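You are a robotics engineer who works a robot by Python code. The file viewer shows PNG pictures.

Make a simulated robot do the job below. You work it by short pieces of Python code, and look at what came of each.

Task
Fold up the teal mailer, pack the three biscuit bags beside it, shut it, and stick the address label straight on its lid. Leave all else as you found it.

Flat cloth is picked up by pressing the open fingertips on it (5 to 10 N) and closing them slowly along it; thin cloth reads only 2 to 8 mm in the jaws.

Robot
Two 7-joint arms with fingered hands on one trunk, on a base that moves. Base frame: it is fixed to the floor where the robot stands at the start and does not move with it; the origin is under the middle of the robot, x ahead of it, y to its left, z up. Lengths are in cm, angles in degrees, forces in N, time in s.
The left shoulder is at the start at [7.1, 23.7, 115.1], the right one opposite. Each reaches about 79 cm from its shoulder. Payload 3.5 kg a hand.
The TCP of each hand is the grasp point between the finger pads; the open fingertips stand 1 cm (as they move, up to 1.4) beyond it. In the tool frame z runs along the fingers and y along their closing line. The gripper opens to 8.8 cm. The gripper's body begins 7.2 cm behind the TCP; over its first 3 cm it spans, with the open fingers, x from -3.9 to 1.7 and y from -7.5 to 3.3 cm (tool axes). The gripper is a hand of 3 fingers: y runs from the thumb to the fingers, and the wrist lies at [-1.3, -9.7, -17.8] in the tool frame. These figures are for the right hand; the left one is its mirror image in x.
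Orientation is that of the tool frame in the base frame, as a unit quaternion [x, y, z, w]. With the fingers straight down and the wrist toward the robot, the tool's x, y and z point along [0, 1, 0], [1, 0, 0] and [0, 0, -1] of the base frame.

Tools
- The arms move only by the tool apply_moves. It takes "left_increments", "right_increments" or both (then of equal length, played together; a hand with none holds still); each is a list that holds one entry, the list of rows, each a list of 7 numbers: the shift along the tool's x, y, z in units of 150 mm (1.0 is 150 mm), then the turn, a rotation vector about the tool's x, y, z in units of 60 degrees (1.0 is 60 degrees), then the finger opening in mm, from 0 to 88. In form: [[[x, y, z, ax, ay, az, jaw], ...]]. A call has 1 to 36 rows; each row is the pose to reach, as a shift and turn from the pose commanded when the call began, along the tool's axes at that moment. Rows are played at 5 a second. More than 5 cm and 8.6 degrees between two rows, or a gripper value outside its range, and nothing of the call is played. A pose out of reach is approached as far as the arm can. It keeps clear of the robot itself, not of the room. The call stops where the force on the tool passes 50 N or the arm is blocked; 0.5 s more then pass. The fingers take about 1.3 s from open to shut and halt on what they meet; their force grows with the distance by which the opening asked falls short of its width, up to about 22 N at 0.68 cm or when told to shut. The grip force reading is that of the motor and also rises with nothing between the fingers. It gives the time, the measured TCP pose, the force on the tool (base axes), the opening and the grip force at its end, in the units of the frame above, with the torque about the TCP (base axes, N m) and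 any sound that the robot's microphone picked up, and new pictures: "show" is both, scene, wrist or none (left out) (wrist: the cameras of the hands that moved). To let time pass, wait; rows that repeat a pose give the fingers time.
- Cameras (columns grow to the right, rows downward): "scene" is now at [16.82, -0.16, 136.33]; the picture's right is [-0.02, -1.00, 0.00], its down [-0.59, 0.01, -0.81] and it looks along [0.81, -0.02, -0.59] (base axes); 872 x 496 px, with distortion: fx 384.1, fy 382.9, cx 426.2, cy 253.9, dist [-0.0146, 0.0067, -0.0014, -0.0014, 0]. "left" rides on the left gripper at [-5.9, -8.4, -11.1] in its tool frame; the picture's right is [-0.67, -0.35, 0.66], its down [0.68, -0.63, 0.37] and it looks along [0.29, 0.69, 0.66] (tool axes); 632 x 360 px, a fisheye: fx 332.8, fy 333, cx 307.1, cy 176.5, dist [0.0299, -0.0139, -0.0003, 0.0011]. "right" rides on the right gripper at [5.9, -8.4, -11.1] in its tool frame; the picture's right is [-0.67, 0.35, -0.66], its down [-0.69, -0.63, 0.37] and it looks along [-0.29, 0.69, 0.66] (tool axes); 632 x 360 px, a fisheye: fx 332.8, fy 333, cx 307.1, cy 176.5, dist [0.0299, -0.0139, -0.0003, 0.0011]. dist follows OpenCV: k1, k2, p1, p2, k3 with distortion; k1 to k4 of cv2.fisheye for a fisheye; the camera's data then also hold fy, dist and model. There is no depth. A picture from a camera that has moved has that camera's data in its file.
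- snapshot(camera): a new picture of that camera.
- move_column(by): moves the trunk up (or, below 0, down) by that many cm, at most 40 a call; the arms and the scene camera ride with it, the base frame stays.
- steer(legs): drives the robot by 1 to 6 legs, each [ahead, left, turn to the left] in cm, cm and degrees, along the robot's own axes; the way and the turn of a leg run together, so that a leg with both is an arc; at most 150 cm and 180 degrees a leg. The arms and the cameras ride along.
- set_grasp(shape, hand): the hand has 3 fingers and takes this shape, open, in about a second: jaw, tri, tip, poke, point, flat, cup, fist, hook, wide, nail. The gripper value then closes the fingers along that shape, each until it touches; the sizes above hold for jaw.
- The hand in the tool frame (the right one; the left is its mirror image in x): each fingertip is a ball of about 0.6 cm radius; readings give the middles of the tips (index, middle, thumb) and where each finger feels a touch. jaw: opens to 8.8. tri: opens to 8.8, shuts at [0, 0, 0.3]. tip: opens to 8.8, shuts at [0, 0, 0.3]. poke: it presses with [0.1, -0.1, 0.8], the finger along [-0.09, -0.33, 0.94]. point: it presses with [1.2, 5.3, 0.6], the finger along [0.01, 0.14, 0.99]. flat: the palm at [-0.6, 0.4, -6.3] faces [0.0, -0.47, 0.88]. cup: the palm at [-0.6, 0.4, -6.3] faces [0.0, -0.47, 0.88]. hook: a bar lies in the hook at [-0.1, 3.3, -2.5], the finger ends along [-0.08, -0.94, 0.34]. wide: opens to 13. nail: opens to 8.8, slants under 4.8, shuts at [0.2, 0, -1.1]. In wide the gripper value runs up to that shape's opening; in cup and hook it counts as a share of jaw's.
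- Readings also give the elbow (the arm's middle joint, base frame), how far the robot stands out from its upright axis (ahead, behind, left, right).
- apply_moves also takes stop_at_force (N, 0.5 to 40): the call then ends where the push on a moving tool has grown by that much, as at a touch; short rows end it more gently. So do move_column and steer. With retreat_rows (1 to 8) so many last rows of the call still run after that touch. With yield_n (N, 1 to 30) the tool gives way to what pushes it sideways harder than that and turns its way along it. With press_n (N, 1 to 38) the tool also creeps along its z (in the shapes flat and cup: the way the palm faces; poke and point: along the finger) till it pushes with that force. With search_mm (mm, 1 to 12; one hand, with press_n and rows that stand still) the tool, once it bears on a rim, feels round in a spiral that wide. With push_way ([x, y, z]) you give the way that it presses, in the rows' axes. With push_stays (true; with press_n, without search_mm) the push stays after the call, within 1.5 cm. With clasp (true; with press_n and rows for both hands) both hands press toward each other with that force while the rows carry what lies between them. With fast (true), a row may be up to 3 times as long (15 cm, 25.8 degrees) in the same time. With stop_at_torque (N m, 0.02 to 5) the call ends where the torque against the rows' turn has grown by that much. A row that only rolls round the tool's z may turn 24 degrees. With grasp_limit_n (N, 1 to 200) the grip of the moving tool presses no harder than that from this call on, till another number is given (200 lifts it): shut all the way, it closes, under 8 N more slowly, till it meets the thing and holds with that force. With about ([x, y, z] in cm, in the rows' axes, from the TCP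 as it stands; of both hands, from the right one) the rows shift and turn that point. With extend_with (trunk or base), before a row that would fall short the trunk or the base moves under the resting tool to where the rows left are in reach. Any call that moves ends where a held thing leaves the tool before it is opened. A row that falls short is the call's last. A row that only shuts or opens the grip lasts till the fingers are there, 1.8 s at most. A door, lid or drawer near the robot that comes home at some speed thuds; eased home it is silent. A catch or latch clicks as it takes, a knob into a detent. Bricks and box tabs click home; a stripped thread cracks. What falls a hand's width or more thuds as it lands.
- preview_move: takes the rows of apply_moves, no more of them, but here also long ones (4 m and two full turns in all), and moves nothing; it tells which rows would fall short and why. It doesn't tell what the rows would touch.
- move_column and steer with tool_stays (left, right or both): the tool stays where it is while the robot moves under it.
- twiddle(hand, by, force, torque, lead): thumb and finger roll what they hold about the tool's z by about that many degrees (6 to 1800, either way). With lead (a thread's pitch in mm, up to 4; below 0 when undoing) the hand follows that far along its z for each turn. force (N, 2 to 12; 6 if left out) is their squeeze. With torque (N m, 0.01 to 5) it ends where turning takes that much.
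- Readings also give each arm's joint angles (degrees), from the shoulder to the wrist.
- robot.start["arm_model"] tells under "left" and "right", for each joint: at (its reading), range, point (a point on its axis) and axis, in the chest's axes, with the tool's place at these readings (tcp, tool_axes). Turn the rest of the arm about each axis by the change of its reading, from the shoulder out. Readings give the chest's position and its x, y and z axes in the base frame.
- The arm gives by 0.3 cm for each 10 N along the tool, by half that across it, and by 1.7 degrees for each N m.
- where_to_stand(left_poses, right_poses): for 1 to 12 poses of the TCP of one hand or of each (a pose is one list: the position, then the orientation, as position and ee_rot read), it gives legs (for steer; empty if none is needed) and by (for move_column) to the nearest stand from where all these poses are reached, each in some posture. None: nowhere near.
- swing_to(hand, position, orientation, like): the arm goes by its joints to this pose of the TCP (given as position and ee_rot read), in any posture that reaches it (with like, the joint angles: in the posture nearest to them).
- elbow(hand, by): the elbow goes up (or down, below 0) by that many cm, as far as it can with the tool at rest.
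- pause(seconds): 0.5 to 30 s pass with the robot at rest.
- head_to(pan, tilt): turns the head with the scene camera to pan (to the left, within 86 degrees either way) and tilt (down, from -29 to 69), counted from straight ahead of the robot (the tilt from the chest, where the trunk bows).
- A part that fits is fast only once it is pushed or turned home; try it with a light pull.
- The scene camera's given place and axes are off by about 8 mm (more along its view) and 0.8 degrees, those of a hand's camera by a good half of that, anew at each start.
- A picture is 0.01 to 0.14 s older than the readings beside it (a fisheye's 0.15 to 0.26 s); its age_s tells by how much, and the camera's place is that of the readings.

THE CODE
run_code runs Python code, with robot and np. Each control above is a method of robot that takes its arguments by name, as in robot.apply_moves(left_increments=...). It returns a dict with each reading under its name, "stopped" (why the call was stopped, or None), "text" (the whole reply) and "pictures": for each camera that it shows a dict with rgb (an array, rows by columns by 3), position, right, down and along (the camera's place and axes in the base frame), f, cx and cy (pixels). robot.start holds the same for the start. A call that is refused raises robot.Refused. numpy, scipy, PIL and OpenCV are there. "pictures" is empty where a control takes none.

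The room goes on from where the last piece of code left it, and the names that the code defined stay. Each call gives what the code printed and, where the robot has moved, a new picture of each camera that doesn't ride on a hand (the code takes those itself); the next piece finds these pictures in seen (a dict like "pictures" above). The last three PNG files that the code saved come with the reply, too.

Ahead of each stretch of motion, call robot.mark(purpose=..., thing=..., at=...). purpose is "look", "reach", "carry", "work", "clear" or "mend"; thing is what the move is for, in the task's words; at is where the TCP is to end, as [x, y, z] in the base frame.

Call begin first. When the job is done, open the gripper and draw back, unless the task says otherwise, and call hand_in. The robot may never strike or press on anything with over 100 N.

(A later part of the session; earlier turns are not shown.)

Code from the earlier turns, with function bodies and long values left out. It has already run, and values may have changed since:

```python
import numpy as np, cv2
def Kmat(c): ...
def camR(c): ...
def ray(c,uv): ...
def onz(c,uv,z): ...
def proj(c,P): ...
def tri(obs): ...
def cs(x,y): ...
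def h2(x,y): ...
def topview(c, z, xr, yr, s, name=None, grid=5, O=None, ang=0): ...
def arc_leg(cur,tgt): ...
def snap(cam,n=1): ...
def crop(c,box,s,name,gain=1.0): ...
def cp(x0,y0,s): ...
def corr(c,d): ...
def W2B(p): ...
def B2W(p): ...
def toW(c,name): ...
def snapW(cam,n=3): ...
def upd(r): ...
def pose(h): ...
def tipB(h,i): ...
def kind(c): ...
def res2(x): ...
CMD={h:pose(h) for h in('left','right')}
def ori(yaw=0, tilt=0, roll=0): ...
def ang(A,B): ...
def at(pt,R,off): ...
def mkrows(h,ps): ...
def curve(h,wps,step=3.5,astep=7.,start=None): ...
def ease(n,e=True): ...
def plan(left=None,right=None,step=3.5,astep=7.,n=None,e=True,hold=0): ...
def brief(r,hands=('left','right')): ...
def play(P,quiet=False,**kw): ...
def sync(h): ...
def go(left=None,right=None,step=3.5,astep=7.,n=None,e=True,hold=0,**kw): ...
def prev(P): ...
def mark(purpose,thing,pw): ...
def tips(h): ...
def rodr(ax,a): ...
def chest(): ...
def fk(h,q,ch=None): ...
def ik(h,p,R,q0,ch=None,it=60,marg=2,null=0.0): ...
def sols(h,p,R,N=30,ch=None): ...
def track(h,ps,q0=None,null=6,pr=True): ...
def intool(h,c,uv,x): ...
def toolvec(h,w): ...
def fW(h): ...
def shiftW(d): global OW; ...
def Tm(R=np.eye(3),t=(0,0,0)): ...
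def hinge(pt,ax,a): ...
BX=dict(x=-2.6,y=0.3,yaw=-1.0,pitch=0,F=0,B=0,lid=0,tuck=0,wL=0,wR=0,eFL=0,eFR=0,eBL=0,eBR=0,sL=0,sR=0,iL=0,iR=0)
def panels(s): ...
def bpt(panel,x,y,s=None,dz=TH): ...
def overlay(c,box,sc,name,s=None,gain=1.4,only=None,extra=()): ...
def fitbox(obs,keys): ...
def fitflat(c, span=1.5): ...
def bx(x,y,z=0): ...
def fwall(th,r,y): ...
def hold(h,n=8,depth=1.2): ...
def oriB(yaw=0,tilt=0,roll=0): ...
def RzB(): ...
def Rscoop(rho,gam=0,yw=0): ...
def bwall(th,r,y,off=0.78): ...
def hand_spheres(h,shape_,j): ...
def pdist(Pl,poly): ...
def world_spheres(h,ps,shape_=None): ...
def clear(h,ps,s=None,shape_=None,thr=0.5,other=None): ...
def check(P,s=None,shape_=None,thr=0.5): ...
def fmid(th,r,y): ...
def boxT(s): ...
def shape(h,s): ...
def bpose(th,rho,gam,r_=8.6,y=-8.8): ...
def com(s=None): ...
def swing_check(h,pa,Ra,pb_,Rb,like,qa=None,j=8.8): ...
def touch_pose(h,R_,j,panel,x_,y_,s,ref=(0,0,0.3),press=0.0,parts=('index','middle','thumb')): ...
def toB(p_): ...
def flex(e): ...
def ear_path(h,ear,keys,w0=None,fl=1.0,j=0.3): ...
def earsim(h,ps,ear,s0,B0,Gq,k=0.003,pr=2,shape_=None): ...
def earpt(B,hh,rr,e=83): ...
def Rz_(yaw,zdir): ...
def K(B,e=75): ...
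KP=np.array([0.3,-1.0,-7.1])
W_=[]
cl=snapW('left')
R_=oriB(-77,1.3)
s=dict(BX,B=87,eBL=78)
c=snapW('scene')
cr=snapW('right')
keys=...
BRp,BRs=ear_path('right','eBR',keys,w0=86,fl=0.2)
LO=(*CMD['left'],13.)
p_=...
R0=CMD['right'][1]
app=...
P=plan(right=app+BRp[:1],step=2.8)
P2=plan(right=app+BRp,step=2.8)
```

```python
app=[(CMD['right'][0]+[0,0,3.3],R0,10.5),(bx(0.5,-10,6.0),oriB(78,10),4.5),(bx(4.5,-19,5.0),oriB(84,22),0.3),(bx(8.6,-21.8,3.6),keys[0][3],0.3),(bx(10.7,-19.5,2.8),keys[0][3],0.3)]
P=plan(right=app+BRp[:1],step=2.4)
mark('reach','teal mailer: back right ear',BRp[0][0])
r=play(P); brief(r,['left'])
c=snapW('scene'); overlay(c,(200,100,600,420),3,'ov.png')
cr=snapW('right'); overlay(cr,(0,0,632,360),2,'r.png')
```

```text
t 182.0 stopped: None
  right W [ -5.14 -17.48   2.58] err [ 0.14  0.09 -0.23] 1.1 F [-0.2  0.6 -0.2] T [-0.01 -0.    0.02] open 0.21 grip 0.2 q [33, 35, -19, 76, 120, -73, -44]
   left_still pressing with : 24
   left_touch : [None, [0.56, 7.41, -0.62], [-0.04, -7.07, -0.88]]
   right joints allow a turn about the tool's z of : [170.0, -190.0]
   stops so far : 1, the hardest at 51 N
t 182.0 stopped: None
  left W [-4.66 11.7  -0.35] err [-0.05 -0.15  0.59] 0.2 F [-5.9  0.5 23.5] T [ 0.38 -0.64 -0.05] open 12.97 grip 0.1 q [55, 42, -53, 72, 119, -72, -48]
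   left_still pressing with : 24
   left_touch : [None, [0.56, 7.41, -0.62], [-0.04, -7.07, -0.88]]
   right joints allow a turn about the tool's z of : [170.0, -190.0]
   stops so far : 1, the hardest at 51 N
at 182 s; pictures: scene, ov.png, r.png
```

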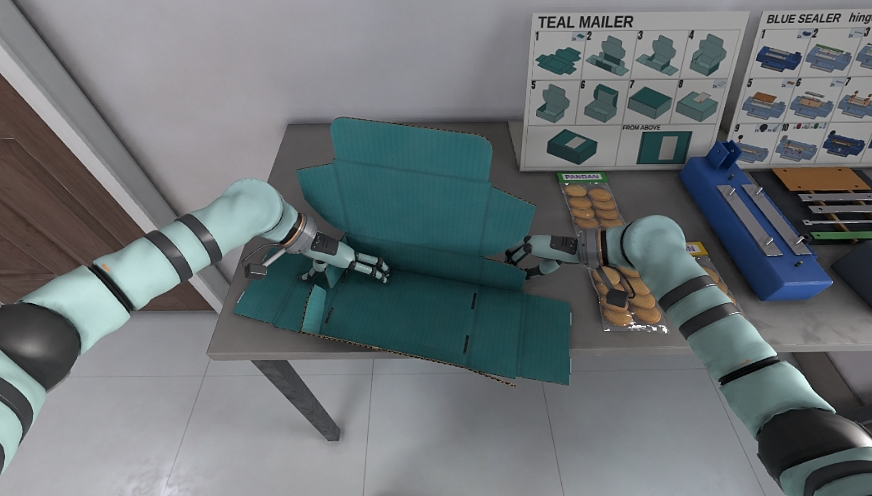

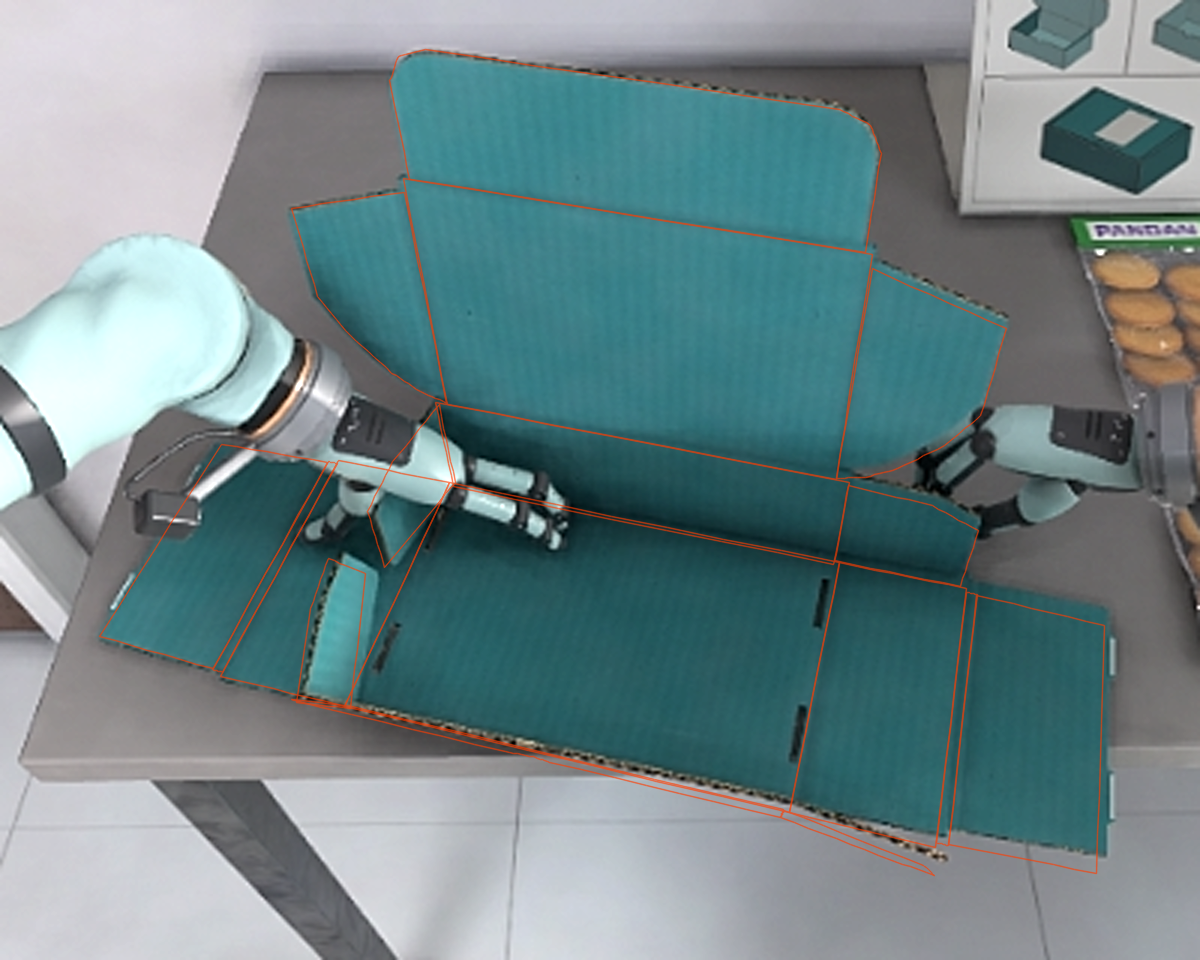

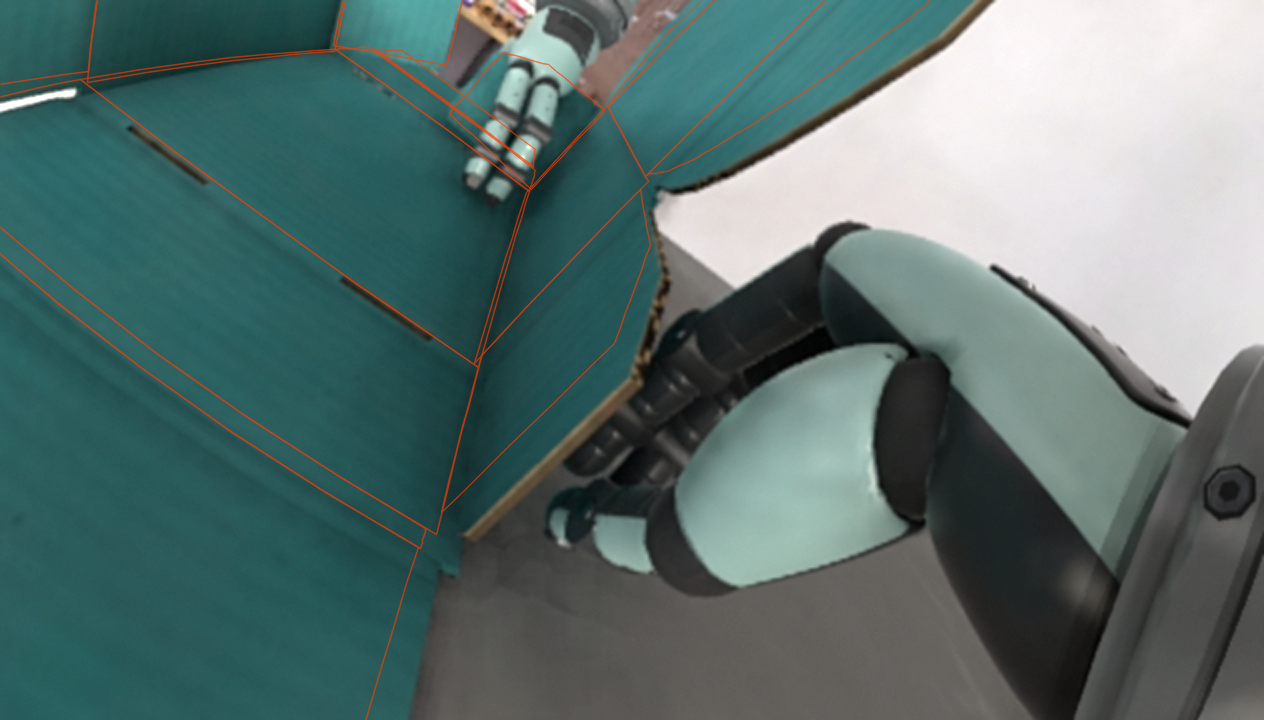

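```python
u=lambda x,y:(200+(x+.5)/3-.5,100+(y+.5)/3-.5)
obs=[(c,u(1110,608),'iR',7.05,-27),(c,u(1107,855),'iR',-7.05,-27),(c,u(103,635),'iL',-7.05,27),(c,u(821,603),'base',4.05,-11.4),(c,u(798,733),'base',-4.05,-11.4),(c,u(386,648),'base',-4.05,11.4),(c,u(1008,318),'wR',27.1,-17.3),(c,u(291,209),'wL',27.1,17.3)]
fitbox(obs,['x','y','yaw','B'])
keys=[(0,2.6,6.0,Rz_(85,(-0.08,0.48,-0.87))),(25,2.6,6.0,Rz_(85,(-0.08,0.46,-0.88))),(55,2.6,5.9,Rz_(82,(-0.03,0.44,-0.9))),(90,2.7,5.8,oriB(72,24)),(120,2.8,5.8,oriB(60,24)),(148,2.9,5.8,oriB(52,24,-3)),(168,3.0,5.8,oriB(48,24,-5))]
BRp,BRs=ear_path('right','eBR',keys,w0=86,fl=0.2)
sync('right'); P=plan(right=BRp,step=1.4); print(len(P['right']))
mark('work','teal mailer: back right ear',BRp[-1][0])
r=play(P,stop_at_force=7); brief(r,['left'])
s=dict(BX,eBR=168)
c=snapW('scene'); overlay(c,(200,100,600,420),3,'ov.png',s)
cr=snapW('right'); overlay(cr,(0,0,632,360),2,'r.png',s)
cl=snapW('left'); overlay(cl,(0,0,632,360),2,'l.png',s)
```

```text
{'x': np.float64(-10.39), 'y': np.float64(1.61), 'yaw': np.float64(-13.59), 'B': np.float64(86.57)} res [-1.3  0.8 -1.2 -0.3  0.5  1.   0.4 -0.1  0.2  0.1  0.8 -0.3 -0.   0.1
  0.1 -0.1]
14
t 189.7 stopped: None
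  right W [-7.57 -5.86  3.72] err [-0.18 -0.03  0.03] 0.4 F [-0.6 -0.2  1.8] T [-0.02 -0.01 -0.03] open 0.13 grip 0.1 q [18, 11, -26, 109, 26, -61, 17]
   left_still pressing with : 24
   left_touch : [None, [0.76, 7.55, -0.68], [-0.05, -7.11, -0.88]]
   right_touch : [None, [-1.41, 2.63, -0.47], None]
   right joints allow a turn about the tool's z of : [20.0, -340.0]
   stops so far : 1, the hardest at 51 N
t 189.7 stopped: None
  left W [-4.66 11.71 -0.37] err [-0.06 -0.14  0.57] 0.3 F [-5.4 -1.1 23.2] T [ 0.2  -0.57 -0.13] open 12.98 grip 0.1 q [55, 42, -53, 71, 119, -73, -48]
   left_still pressing with : 24
   left_touch : [None, [0.76, 7.55, -0.68], [-0.05, -7.11, -0.88]]
   right_touch : [None, [-1.41, 2.63, -0.47], None]
   right joints allow a turn about the tool's z of : [20.0, -340.0]
   stops so far : 1, the hardest at 51 N
at 190 s; pictures: scene, ov.png, r.png, l.png
```

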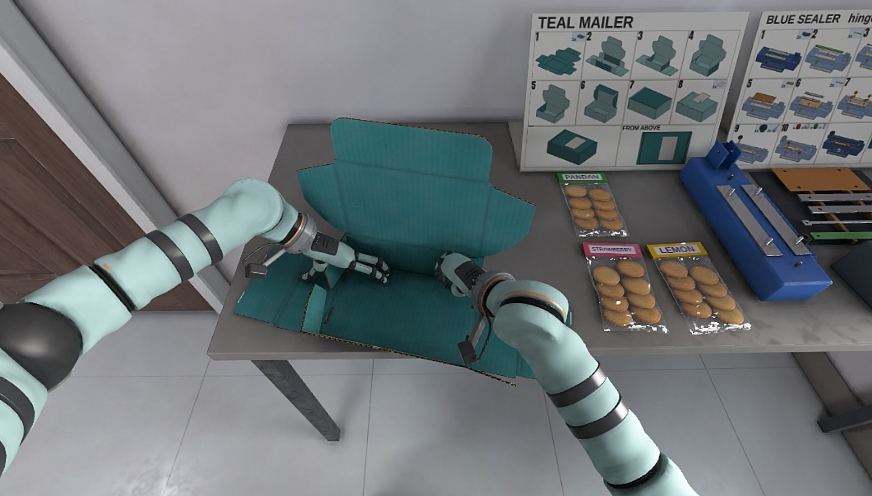

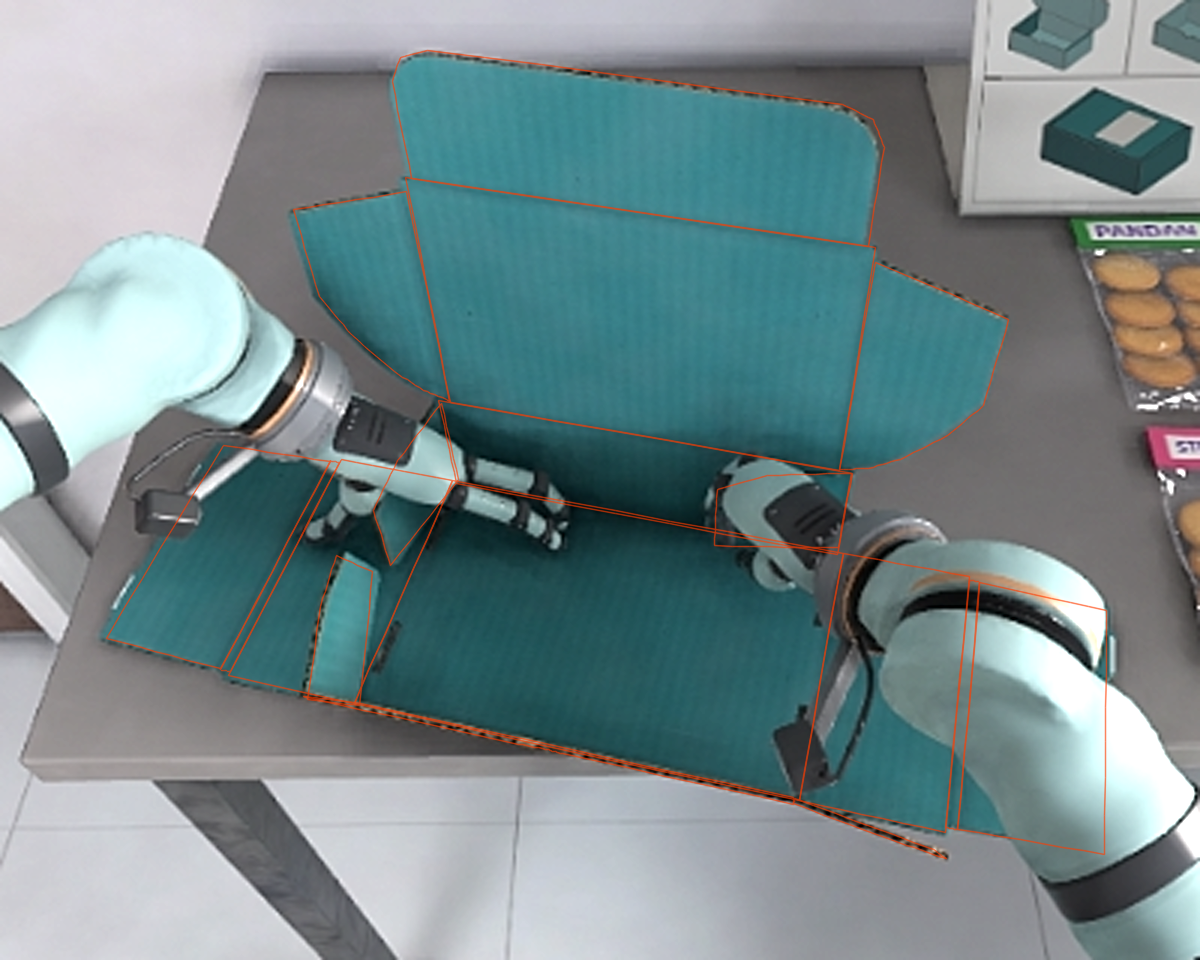

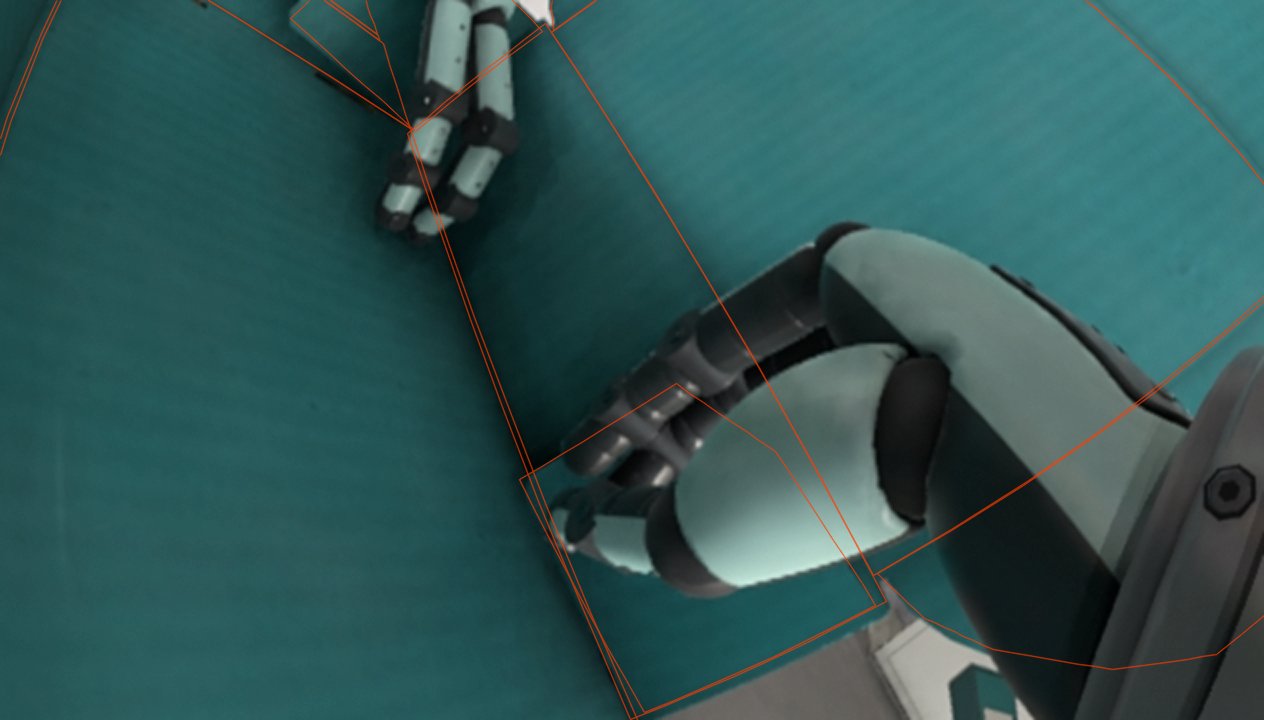

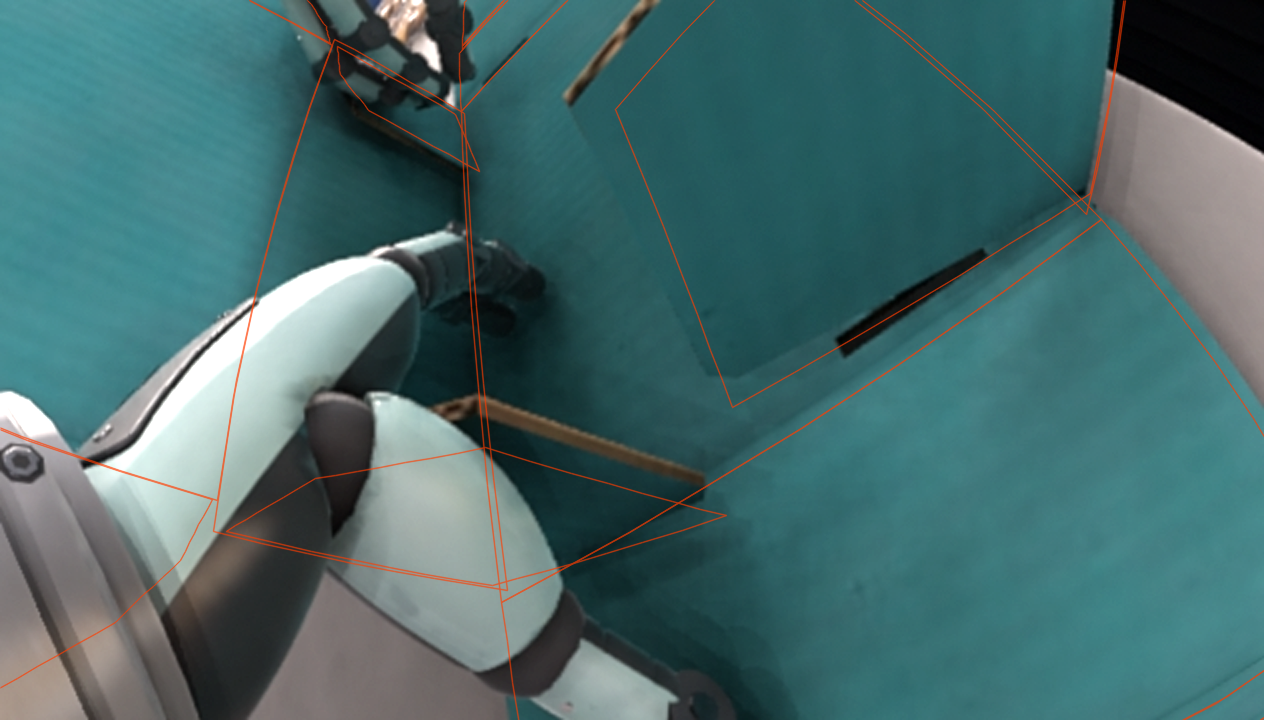

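```python
BX['eBR']=86; sync('right')
Rf=Rz_(58,(0.32,0.38,-0.87))
keys=[(-24,2.3,6.0,Rf),(0,2.2,6.0,Rf),(22,2.2,6.0,Rz_(60,(0.31,0.39,-0.87))),(48,2.2,5.9,Rz_(64,(0.26,0.42,-0.87))),(75,2.4,5.8,oriB(72,28)),(100,2.6,5.8,oriB(82,24)),(125,2.8,5.8,oriB(90,20)),(145,3.0,5.8,oriB(94,17)),(162,3.0,5.8,oriB(97,15))]
FRp,FRs=ear_path('right','eFR',keys,w0=69)
for p_,s_ in zip(FRp,FRs): print(toB(p_[0]).round(1), round(s_['eFR']), round(s_['F']), {f'{a}-{b}':v for (a,b),v in clear('right',p_,s_,thr=1.2,other=LO).items()})
app=[(bx(2.3,-7.2,6.0),oriB(50,24,-4),0.3),(bx(-2,-10.5,9.8),oriB(54,25,-3),0.3),(bx(-9.5,-15,10.0),oriB(58,27),0.3),(bx(-14.6,-16.4,6.5),Rf,0.3),(bx(-14.8,-16.2,2.5),Rf,0.3)]
P=plan(right=app+FRp[:1],step=2.8)
check(P,thr=0.8); q=track('right',P['right']); prev(P)
P2=plan(right=app+FRp,step=2.8); track('right',P2['right']); prev(P2);
```

```text
[-13.6 -16.    0.6] -24 69 {'middle-eFR': -0.0}
[-12.  -17.8   1.1] 0 69 {'middle-eFR': -0.0}
[ -8.4 -18.4   2.5] 22 81 {'middle-eFR': -0.0}
[ -5.7 -17.7   3.2] 48 76 {'index-eFR': 1.0, 'middle-eFR': -0.0}
[ -3.6 -15.1   4.3] 75 71 {'index-eFR': 0.3, 'middle-eFR': -0.0}
[ -3.1 -12.2   5. ] 100 68 {'index-eFR': 0.0, 'middle-eFR': 0.2}
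[-3.7 -9.6  5.3] 125 66 {'index-eFR': -0.0, 'middle-eFR': 0.6}
[-5.  -7.8  5.1] 145 64 {'index-eFR': -0.0, 'middle-eFR': 0.9, 'thumb-eFR': 1.0}
[-6.4 -6.7  4.5] 162 62 {'index-eFR': -0.0, 'middle-eFR': 1.0, 'thumb-eFR': 0.8}
right 13 rows; near: {}
right maxerr 3.03 qend [-16.  30. -30. 132.  34. -34. -10.] min [-19.  12. -30. 111.  28. -72. -10.] max [ 18.  30. -22. 142.  46. -34.  20.] elbow [-63. -39.  12.]
right hand would fall short: row 8, 9, 10 (row 8: joint 4 at its end (1 is at the shoulder); short by 0.5 cm and 0.0 degrees; another posture of the arm reaches the last pose; with extend_with the robot looks for a place from which the rows are in reach)
right fingertips at the last pose, as now bent (base frame): [[63.2, 43.4, 78.7], [63.9, 42.1, 78.8], [62.3, 42.3, 78.0]]
right maxerr 3.02 qend [ 45.  44. -56. 110.  89. -50. -15.] min [-19.  12. -56. 110.  28. -72. -19.] max [ 45.  53. -22. 142.  91. -31.  20.] elbow [-33. -42.  20.]
right hand would fall short: row 8, 9, 10 (row 8: joint 4 at its end (1 is at the shoulder); short by 0.6 cm and 0.0 degrees; another posture of the arm reaches the last pose; with extend_with the robot looks for a place from which the rows are in reach)
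right fingertips at the last pose, as now bent (base frame): [[73.7, 47.5, 82.5], [75.0, 46.9, 82.4], [73.5, 46.0, 82.1]]
at 190 s; pictures: scene
```

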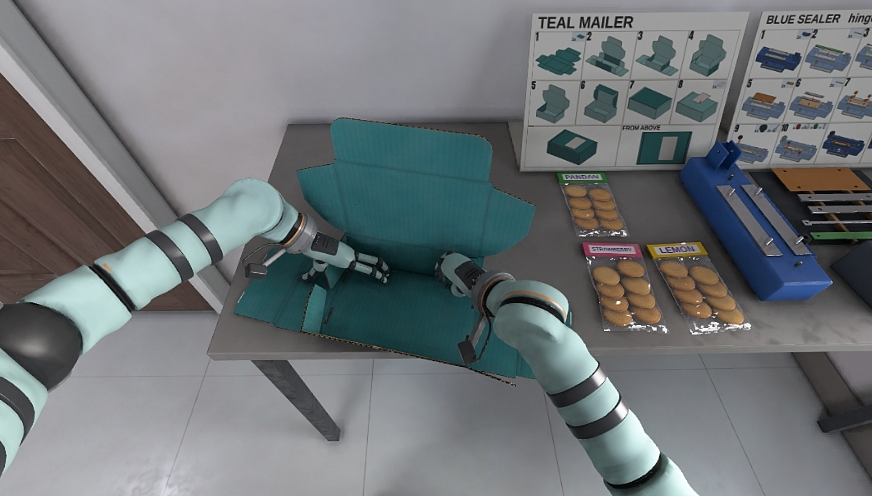

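```python
app=[(bx(2.0,-6.8,4.6),oriB(56,23,-4),0.3),(bx(-2.2,-9.5,5.6),oriB(68,24,-2),0.3),(bx(-5.0,-17,5.4),oriB(78,27),0.3),(bx(-9.5,-21.6,3.8),oriB(76,30,-3),0.3),(bx(-13.8,-20,1.8),Rz_(64,(0.3,0.4,-0.87)),0.3),(bx(-14.2,-17.3,0.9),Rf,0.3)]
P=plan(right=app,step=2.6)
check(P,thr=0.9); q=track('right',P['right']); prev(P)
P2=plan(right=app+FRp[1:],step=2.8); track('right',P2['right']); prev(P2);
```

```text
right 13 rows; near: {}
right maxerr 0.0 qend [-22.  26. -24. 133.  45. -37. -23.] min [-22.  14. -30. 110.  31. -61. -40.] max [ 19.  54. -23. 134.  91. -29.  15.] elbow [-66. -37.  12.]
every row is in reach
right fingertips at the last pose, as now bent (base frame): [[62.0, 42.7, 79.0], [62.6, 41.4, 79.0], [61.0, 41.6, 78.3]]
right maxerr 0.0 qend [ 36.  36. -43. 110.  89. -64. -15.] min [-20.  14. -43. 110.  31. -64. -40.] max [ 36.  54. -20. 134.  90. -30.  15.] elbow [-36. -40.  16.]
every row is in reach
right fingertips at the last pose, as now bent (base frame): [[73.7, 47.5, 82.5], [75.0, 46.9, 82.4], [73.5, 46.0, 82.1]]
at 190 s; pictures: scene
```

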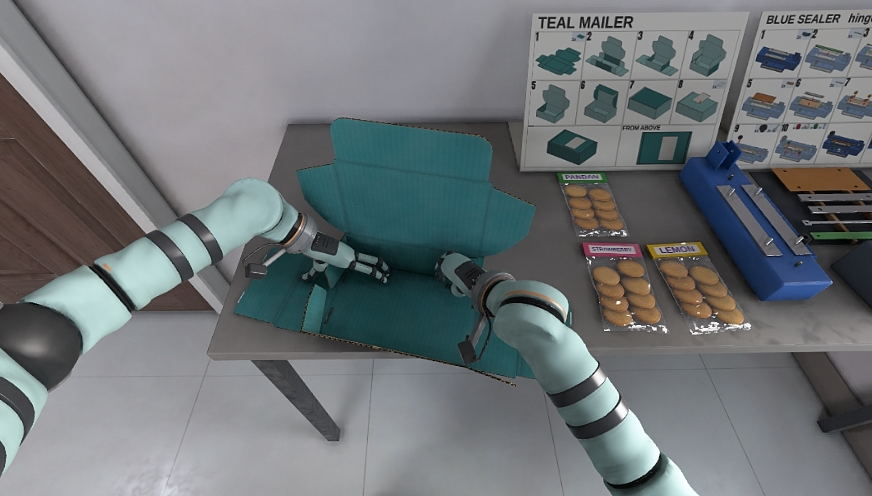

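```python
mark('reach','teal mailer: front right ear',app[-1][0])
r=play(P,quiet=True); print(r['stopped']); sync('right')
mark('work','teal mailer: front right ear',FRp[-1][0])
r=play(plan(right=FRp[1:4],step=1.6)); brief(r,['left'])
s=dict(BX,eFR=48,F=76)
c=snapW('scene'); overlay(c,(200,100,600,420),3,'ov.png',s)
cr=snapW('right'); overlay(cr,(0,0,632,360),2,'r.png',s)
```

```text
None
t 194.9 stopped: None
  right W [-20.21 -14.41   3.12] err [-0.09 -0.14 -0.04] 0.3 F [-1.2 -0.6 -0.6] T [ 0.   -0.01 -0.01] open 0.12 grip 0.1 q [-4, 33, -18, 126, 66, -45, -20]
   left_still pressing with : 24
   left_touch : [None, [0.63, 7.37, -0.56], [-0.19, -7.07, -0.87]]
   right_touch : [None, [-1.34, 2.39, -0.08], None]
   right joints allow a turn about the tool's z of : [40.0, -320.0]
   stops so far : 1, the hardest at 51 N
t 194.9 stopped: None
  left W [-4.6  11.68 -0.36] err [ 0.01 -0.17  0.58] 0.4 F [-3.4 -1.6 23.9] T [ 0.46 -0.55 -0.07] open 12.98 grip 0.1 q [55, 42, -53, 71, 119, -73, -48]
   left_still pressing with : 24
   left_touch : [None, [0.63, 7.37, -0.56], [-0.19, -7.07, -0.87]]
   right_touch : [None, [-1.34, 2.39, -0.08], None]
   right joints allow a turn about the tool's z of : [40.0, -320.0]
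   stops so far : 1, the hardest at 51 N
at 195 s; pictures: scene, ov.png, r.png
```

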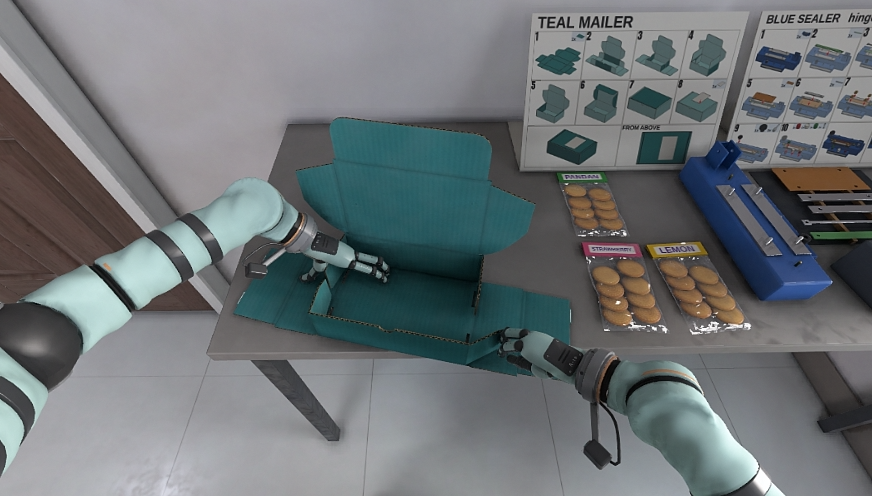

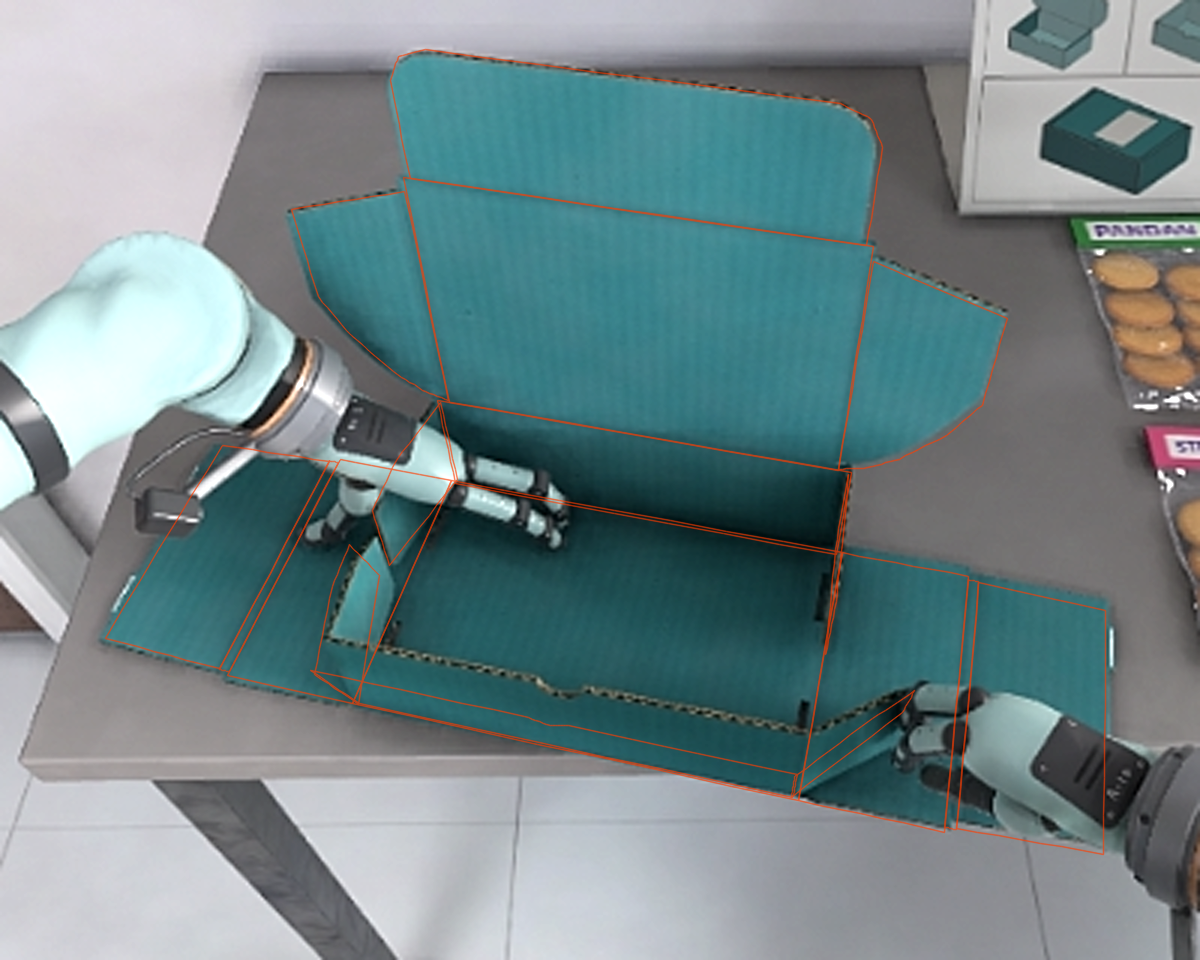

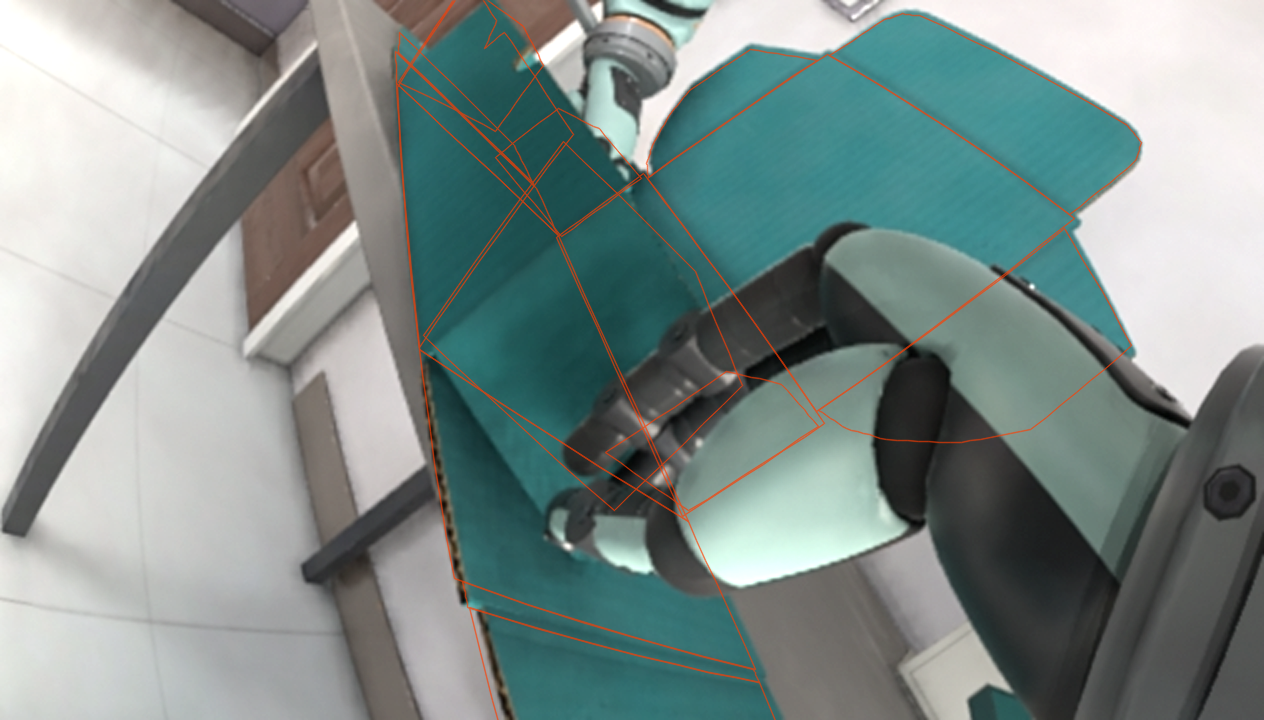

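```python
BX['eBR']=88
keys=[(75,2.4,5.8,oriB(72,28)),(100,2.6,5.8,oriB(82,24)),(125,2.8,5.8,oriB(90,20)),(145,2.8,5.8,oriB(94,17)),(163,2.8,5.8,oriB(97,15))]
FRp,FRs=ear_path('right','eFR',keys,w0=73)
P=plan(right=FRp,step=1.3); print([toB(p_[0]).round(1) for p_ in FRp])
r=play(P,stop_at_force=7)
s=dict(BX,eFR=163,F=66)
c=snapW('scene'); overlay(c,(200,100,600,420),3,'ov.png',s)
cr=snapW('right'); overlay(cr,(0,0,632,360),2,'r.png',s)
```

```text
[array([ -3.4, -15.2,   4. ]), array([ -2.8, -12.2,   4.7]), array([-3.4, -9.7,  5. ]), array([-4.6, -7.8,  4.7]), array([-6.1, -6.6,  4.2])]
t 200.8 stopped: None
  right W [-17.83  -3.18   4.3 ] err [0.08 0.19 0.13] 0.4 F [ 0.7 -0.5  0.5] T [-0.01 -0.    0.  ] open 0.24 grip 0.0 q [34, 34, -40, 109, 89, -68, -15]
   left_still pressing with : 24
   left_touch : [None, [0.69, 7.43, -0.63], [-0.12, -7.1, -0.99]]
   right_touch : [[0.89, 0.88, 0.96], None, None]
   right joints allow a turn about the tool's z of : [100.0, -230.0]
   stops so far : 1, the hardest at 51 N
at 201 s; pictures: scene, ov.png, r.png
```

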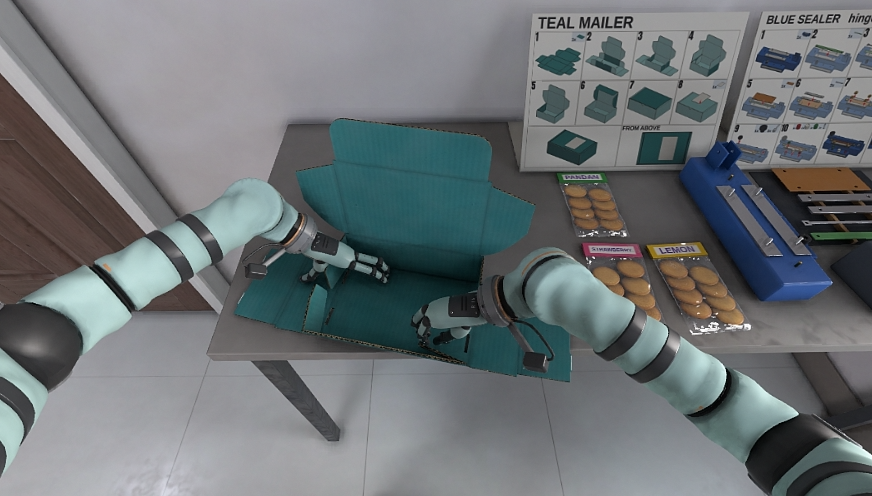

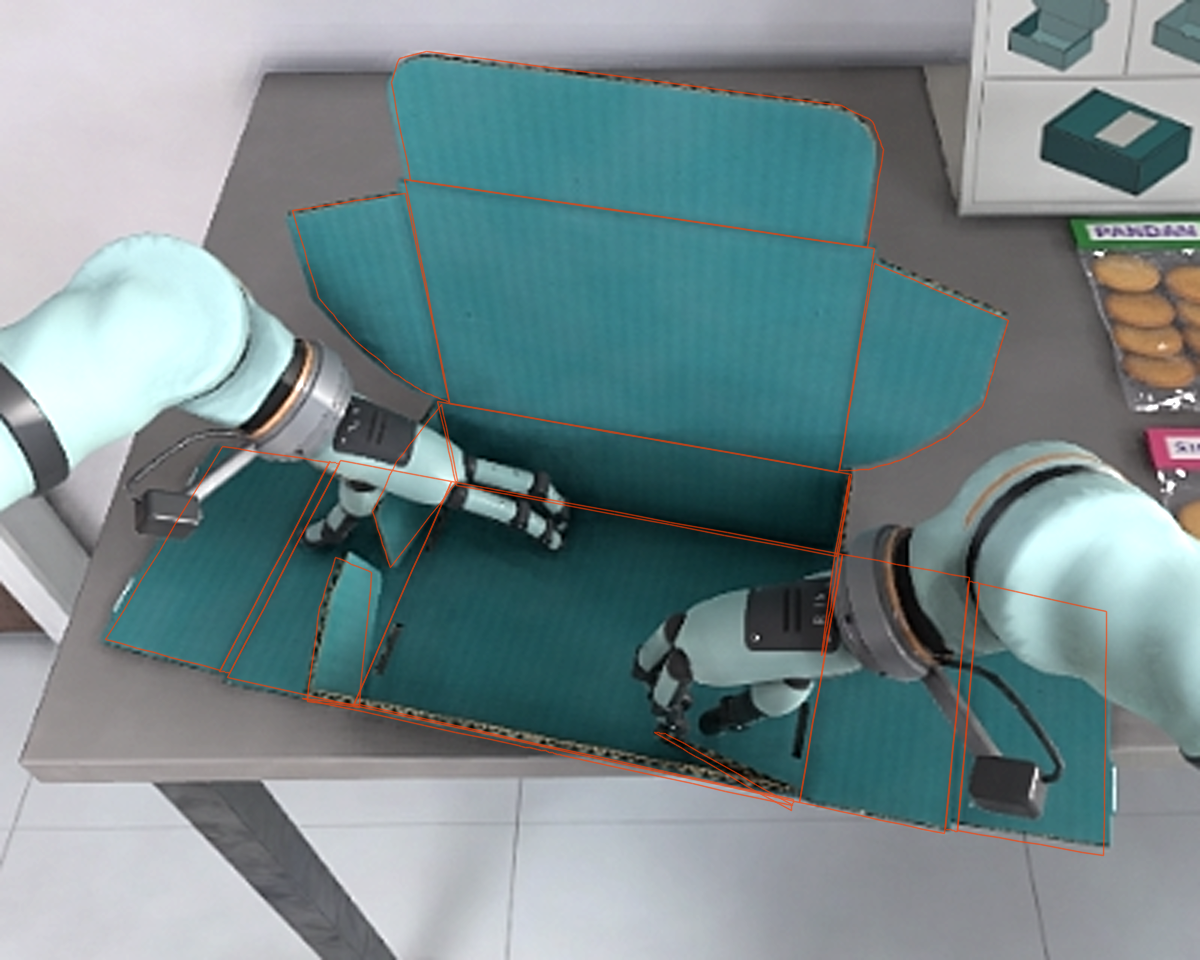

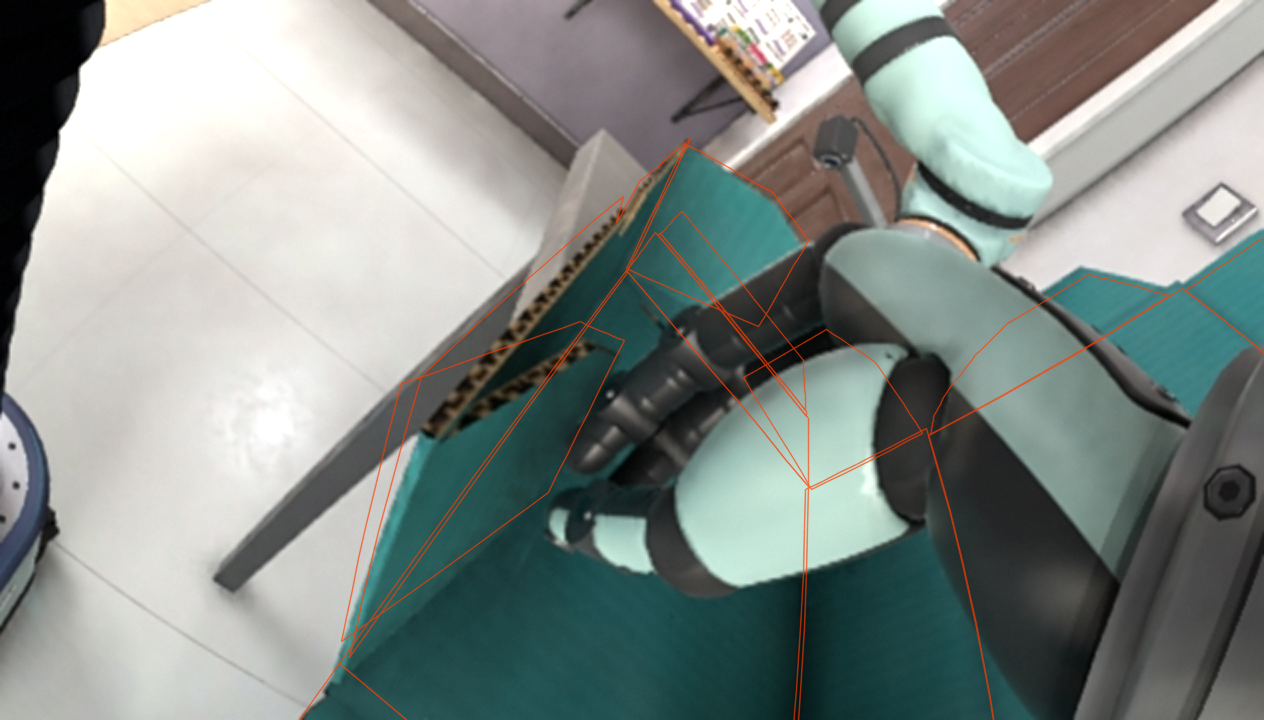

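```python
obs=[(c,u(1110,845),'iR',-7.05,-27),(c,u(101,641),'iL',-7.05,27),(c,u(801,728),'base',-4.05,-11.4),(c,u(389,649),'base',-4.05,11.4),(c,u(1008,316),'wR',27.1,-17.3),(c,u(288,212),'wL',27.1,17.3)]
fitbox(obs,['x','y','yaw','B']); BX.update(F=71,eFR=85,eFL=83); sync('right')
def Rside(eps,phi,g=-1,az=0):
    # fingers point toward the box centre line, eps below horizontal; phi 0: tool y along +X, 90: tool y up/inward
    e,f,a=np.radians([eps,phi,az]); z=np.array([np.sin(a)*np.cos(e),-g*np.cos(a)*np.cos(e),-np.sin(e)])
    xp=np.array([np.cos(a),g*np.sin(a),0]); up=np.array([np.sin(a)*np.sin(e),-g*np.cos(a)*np.sin(e),np.cos(e)])
    y=np.cos(f)*xp+np.sin(f)*up
    return RzB()@np.c_[np.cross(y,z),y,z]
def side_path(h,keys,j=0.3):
    n_='R' if h=='right' else 'L'; g=-1 if h=='right' else 1; out=[];S=[]
    for sg,io,x_,d,R_ in keys:
        s=dict(BX); s['s'+n_]=sg; s['i'+n_]=io
        out.append(touch_pose(h,R_,j,'i'+n_,x_,g*(19.9+d),s)); S.append(s)
    return out,S
keys=[(-3,0,-5.6,5.4,Rside(16,5)),(12,6,-5.5,5.5,Rside(18,12)),(32,8,-5.0,5.6,Rside(24,32)),(54,8,-4.4,5.7,Rside(32,56)),(74,8,-3.8,5.8,Rside(40,78)),(90,8,-3.4,5.9,Rside(46,90))]
SRp,SRs=side_path('right',keys)
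for p_,s_ in zip(SRp,SRs): print(toB(p_[0]).round(1), s_['sR'], {f'{a}-{b}':v for (a,b),v in clear('right',p_,s_,thr=1.2,other=LO).items()})
p0=toB(SRp[0][0])
app=[(bx(-4.2,-7.4,6.4),oriB(94,18),0.3),(bx(-3.0,-11.5,10.6),Rside(64,80),0.3),(bx(-4.2,-22,8.0),Rside(44,48),0.3),(bx(-5.6,-30.0,2.2),Rside(24,15),0.3),(bx(-5.7,-29.6,p0[2]),keys[0][4],0.3),SRp[0]]
P=plan(right=app,step=3.0)
check(P,thr=0.9); q=track('right',P['right']); prev(P)
P2=plan(right=app+SRp[1:],step=3.5); track('right',P2['right']); prev(P2);
```

```text
{'x': np.float64(-10.23), 'y': np.float64(1.54), 'yaw': np.float64(-12.81), 'B': np.float64(87.0)} res [-1.3  0.1  1.5  0.5  0.1  0.3  0.5 -0.2 -0.6 -0.1  0.2  0.2]
[ -5.6 -25.5  -2.6] -3 {'index-iR': -0.0, 'thumb-iR': 0.6, 'index-table': 0.9, 'middle-table': -0.1}
[ -5.5 -25.7   2.1] 12 {'index-iR': 0.0, 'thumb-iR': 0.9}
[ -5.  -24.2   6.9] 32 {'index-iR': -0.0, 'middle-iR': 1.0, 'thumb-iR': 1.1}
[ -4.4 -20.8  11.1] 54 {'index-iR': -0.0, 'middle-iR': 0.5}
[ -3.8 -16.4  13.5] 74 {'index-iR': -0.0, 'middle-iR': 0.1, 'thumb-iR': 1.1}
[ -3.4 -12.5  14.2] 90 {'index-iR': 0.1, 'middle-iR': -0.0, 'thumb-iR': 1.0}
right 19 rows; near: {'middle-table': [-0.1, 15, 18], 'index-iR': [0.7, 18, 18]}
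right maxerr 0.0 qend [-14.  22.  -3.  99. 125. -44. -13.] min [-18.  22. -38.  97.  91. -68. -19.] max [ 34.  43.   1. 121. 132. -41.  -9.] elbow [-62. -37.  10.]
every row is in reach
right fingertips at the last pose, as now bent (base frame): [[65.5, 29.9, 75.7], [65.3, 29.4, 74.4], [64.0, 30.5, 75.1]]
right maxerr 0.0 qend [ 17.  28.  -9. 114. 115. -72. -35.] min [-18.  22. -38.  97.  91. -72. -35.] max [ 34.  43.   2. 121. 131. -41.  -9.] elbow [-44. -39.  11.]
every row is in reach
right fingertips at the last pose, as now bent (base frame): [[73.3, 40.6, 92.4], [74.4, 39.8, 92.5], [73.0, 39.3, 91.4]]
at 201 s; pictures: scene
```

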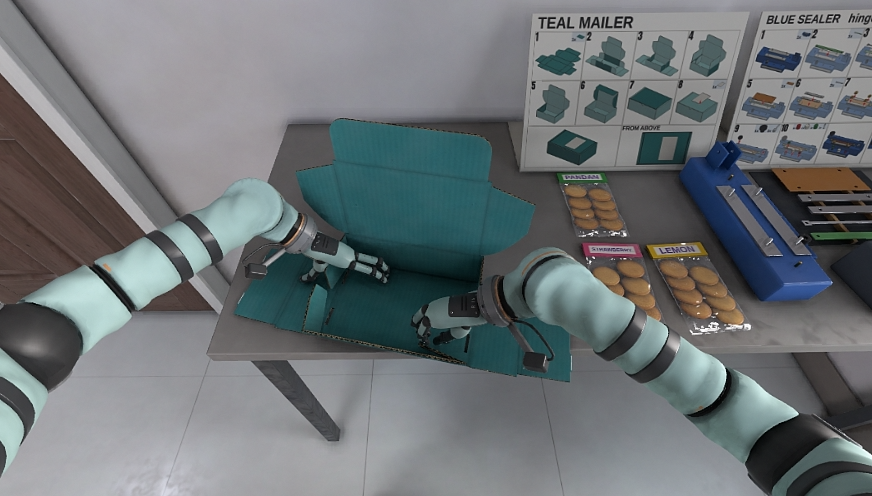

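```python
keys=[(-2,0,-6.2,5.5,Rside(16,5,az=15)),(12,6,-6.0,5.5,Rside(18,12,az=14)),(32,8,-5.3,5.6,Rside(24,32,az=10)),(54,8,-4.5,5.7,Rside(32,56,az=6)),(74,8,-3.8,5.8,Rside(40,78,az=2)),(90,8,-3.4,5.9,Rside(46,90))]
SRp,SRs=side_path('right',keys); p0=toB(SRp[0][0])
app=[(bx(-4.2,-7.4,6.4),oriB(94,18),0.3),(bx(-3.0,-11.5,10.6),Rside(64,80),0.3),(bx(-4.6,-22,8.0),Rside(44,48,az=6),0.3),(bx(-6.8,-30.0,2.2),Rside(24,15,az=13),0.3),(bx(-6.9,-29.4,p0[2]),keys[0][4],0.3),SRp[0]]
P=plan(right=app,step=3.0)
check(P,thr=1.2); r=prev(P)
if 'every row is in reach' in r['text']:
    mark('reach','teal mailer: right side panel',SRp[0][0])
    r=play(P); print([toB(t).round(1) for t in tips('right')])
    c=snapW('scene'); overlay(c,(200,100,640,440),3,'ov.png')
    cr=snapW('right'); overlay(cr,(0,0,632,360),2,'r.png')
```

```text
right 20 rows; near: {'thumb-eFR': [1.1, 0, 1], 'index-iR': [0.4, 18, 19]}
every row is in reach
right fingertips at the last pose, as now bent (base frame): [[64.8, 29.9, 76.2], [64.5, 29.5, 74.9], [63.5, 30.8, 75.6]]
t 205.3 stopped: None
  right W [-22.03 -22.11  -2.2 ] err [-0.   -0.07 -0.07] 0.1 F [-0.6  0.1 -0.4] T [-0.01  0.01  0.02] open 0.14 grip 0.0 q [-22, 15, -4, 107, 118, -28, -19]
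   left_still pressing with : 24
   left_touch : [None, [0.63, 7.53, -0.61], [-0.12, -7.07, -0.88]]
   right joints allow a turn about the tool's z of : [10.0, -240.0]
   stops so far : 1, the hardest at 51 N
[array([ -5.5, -25.3,  -1.8]), array([ -5.5, -25.9,  -3.1]), array([ -6.9, -25.3,  -2.4])]
at 205 s; pictures: scene, ov.png, r.png
```

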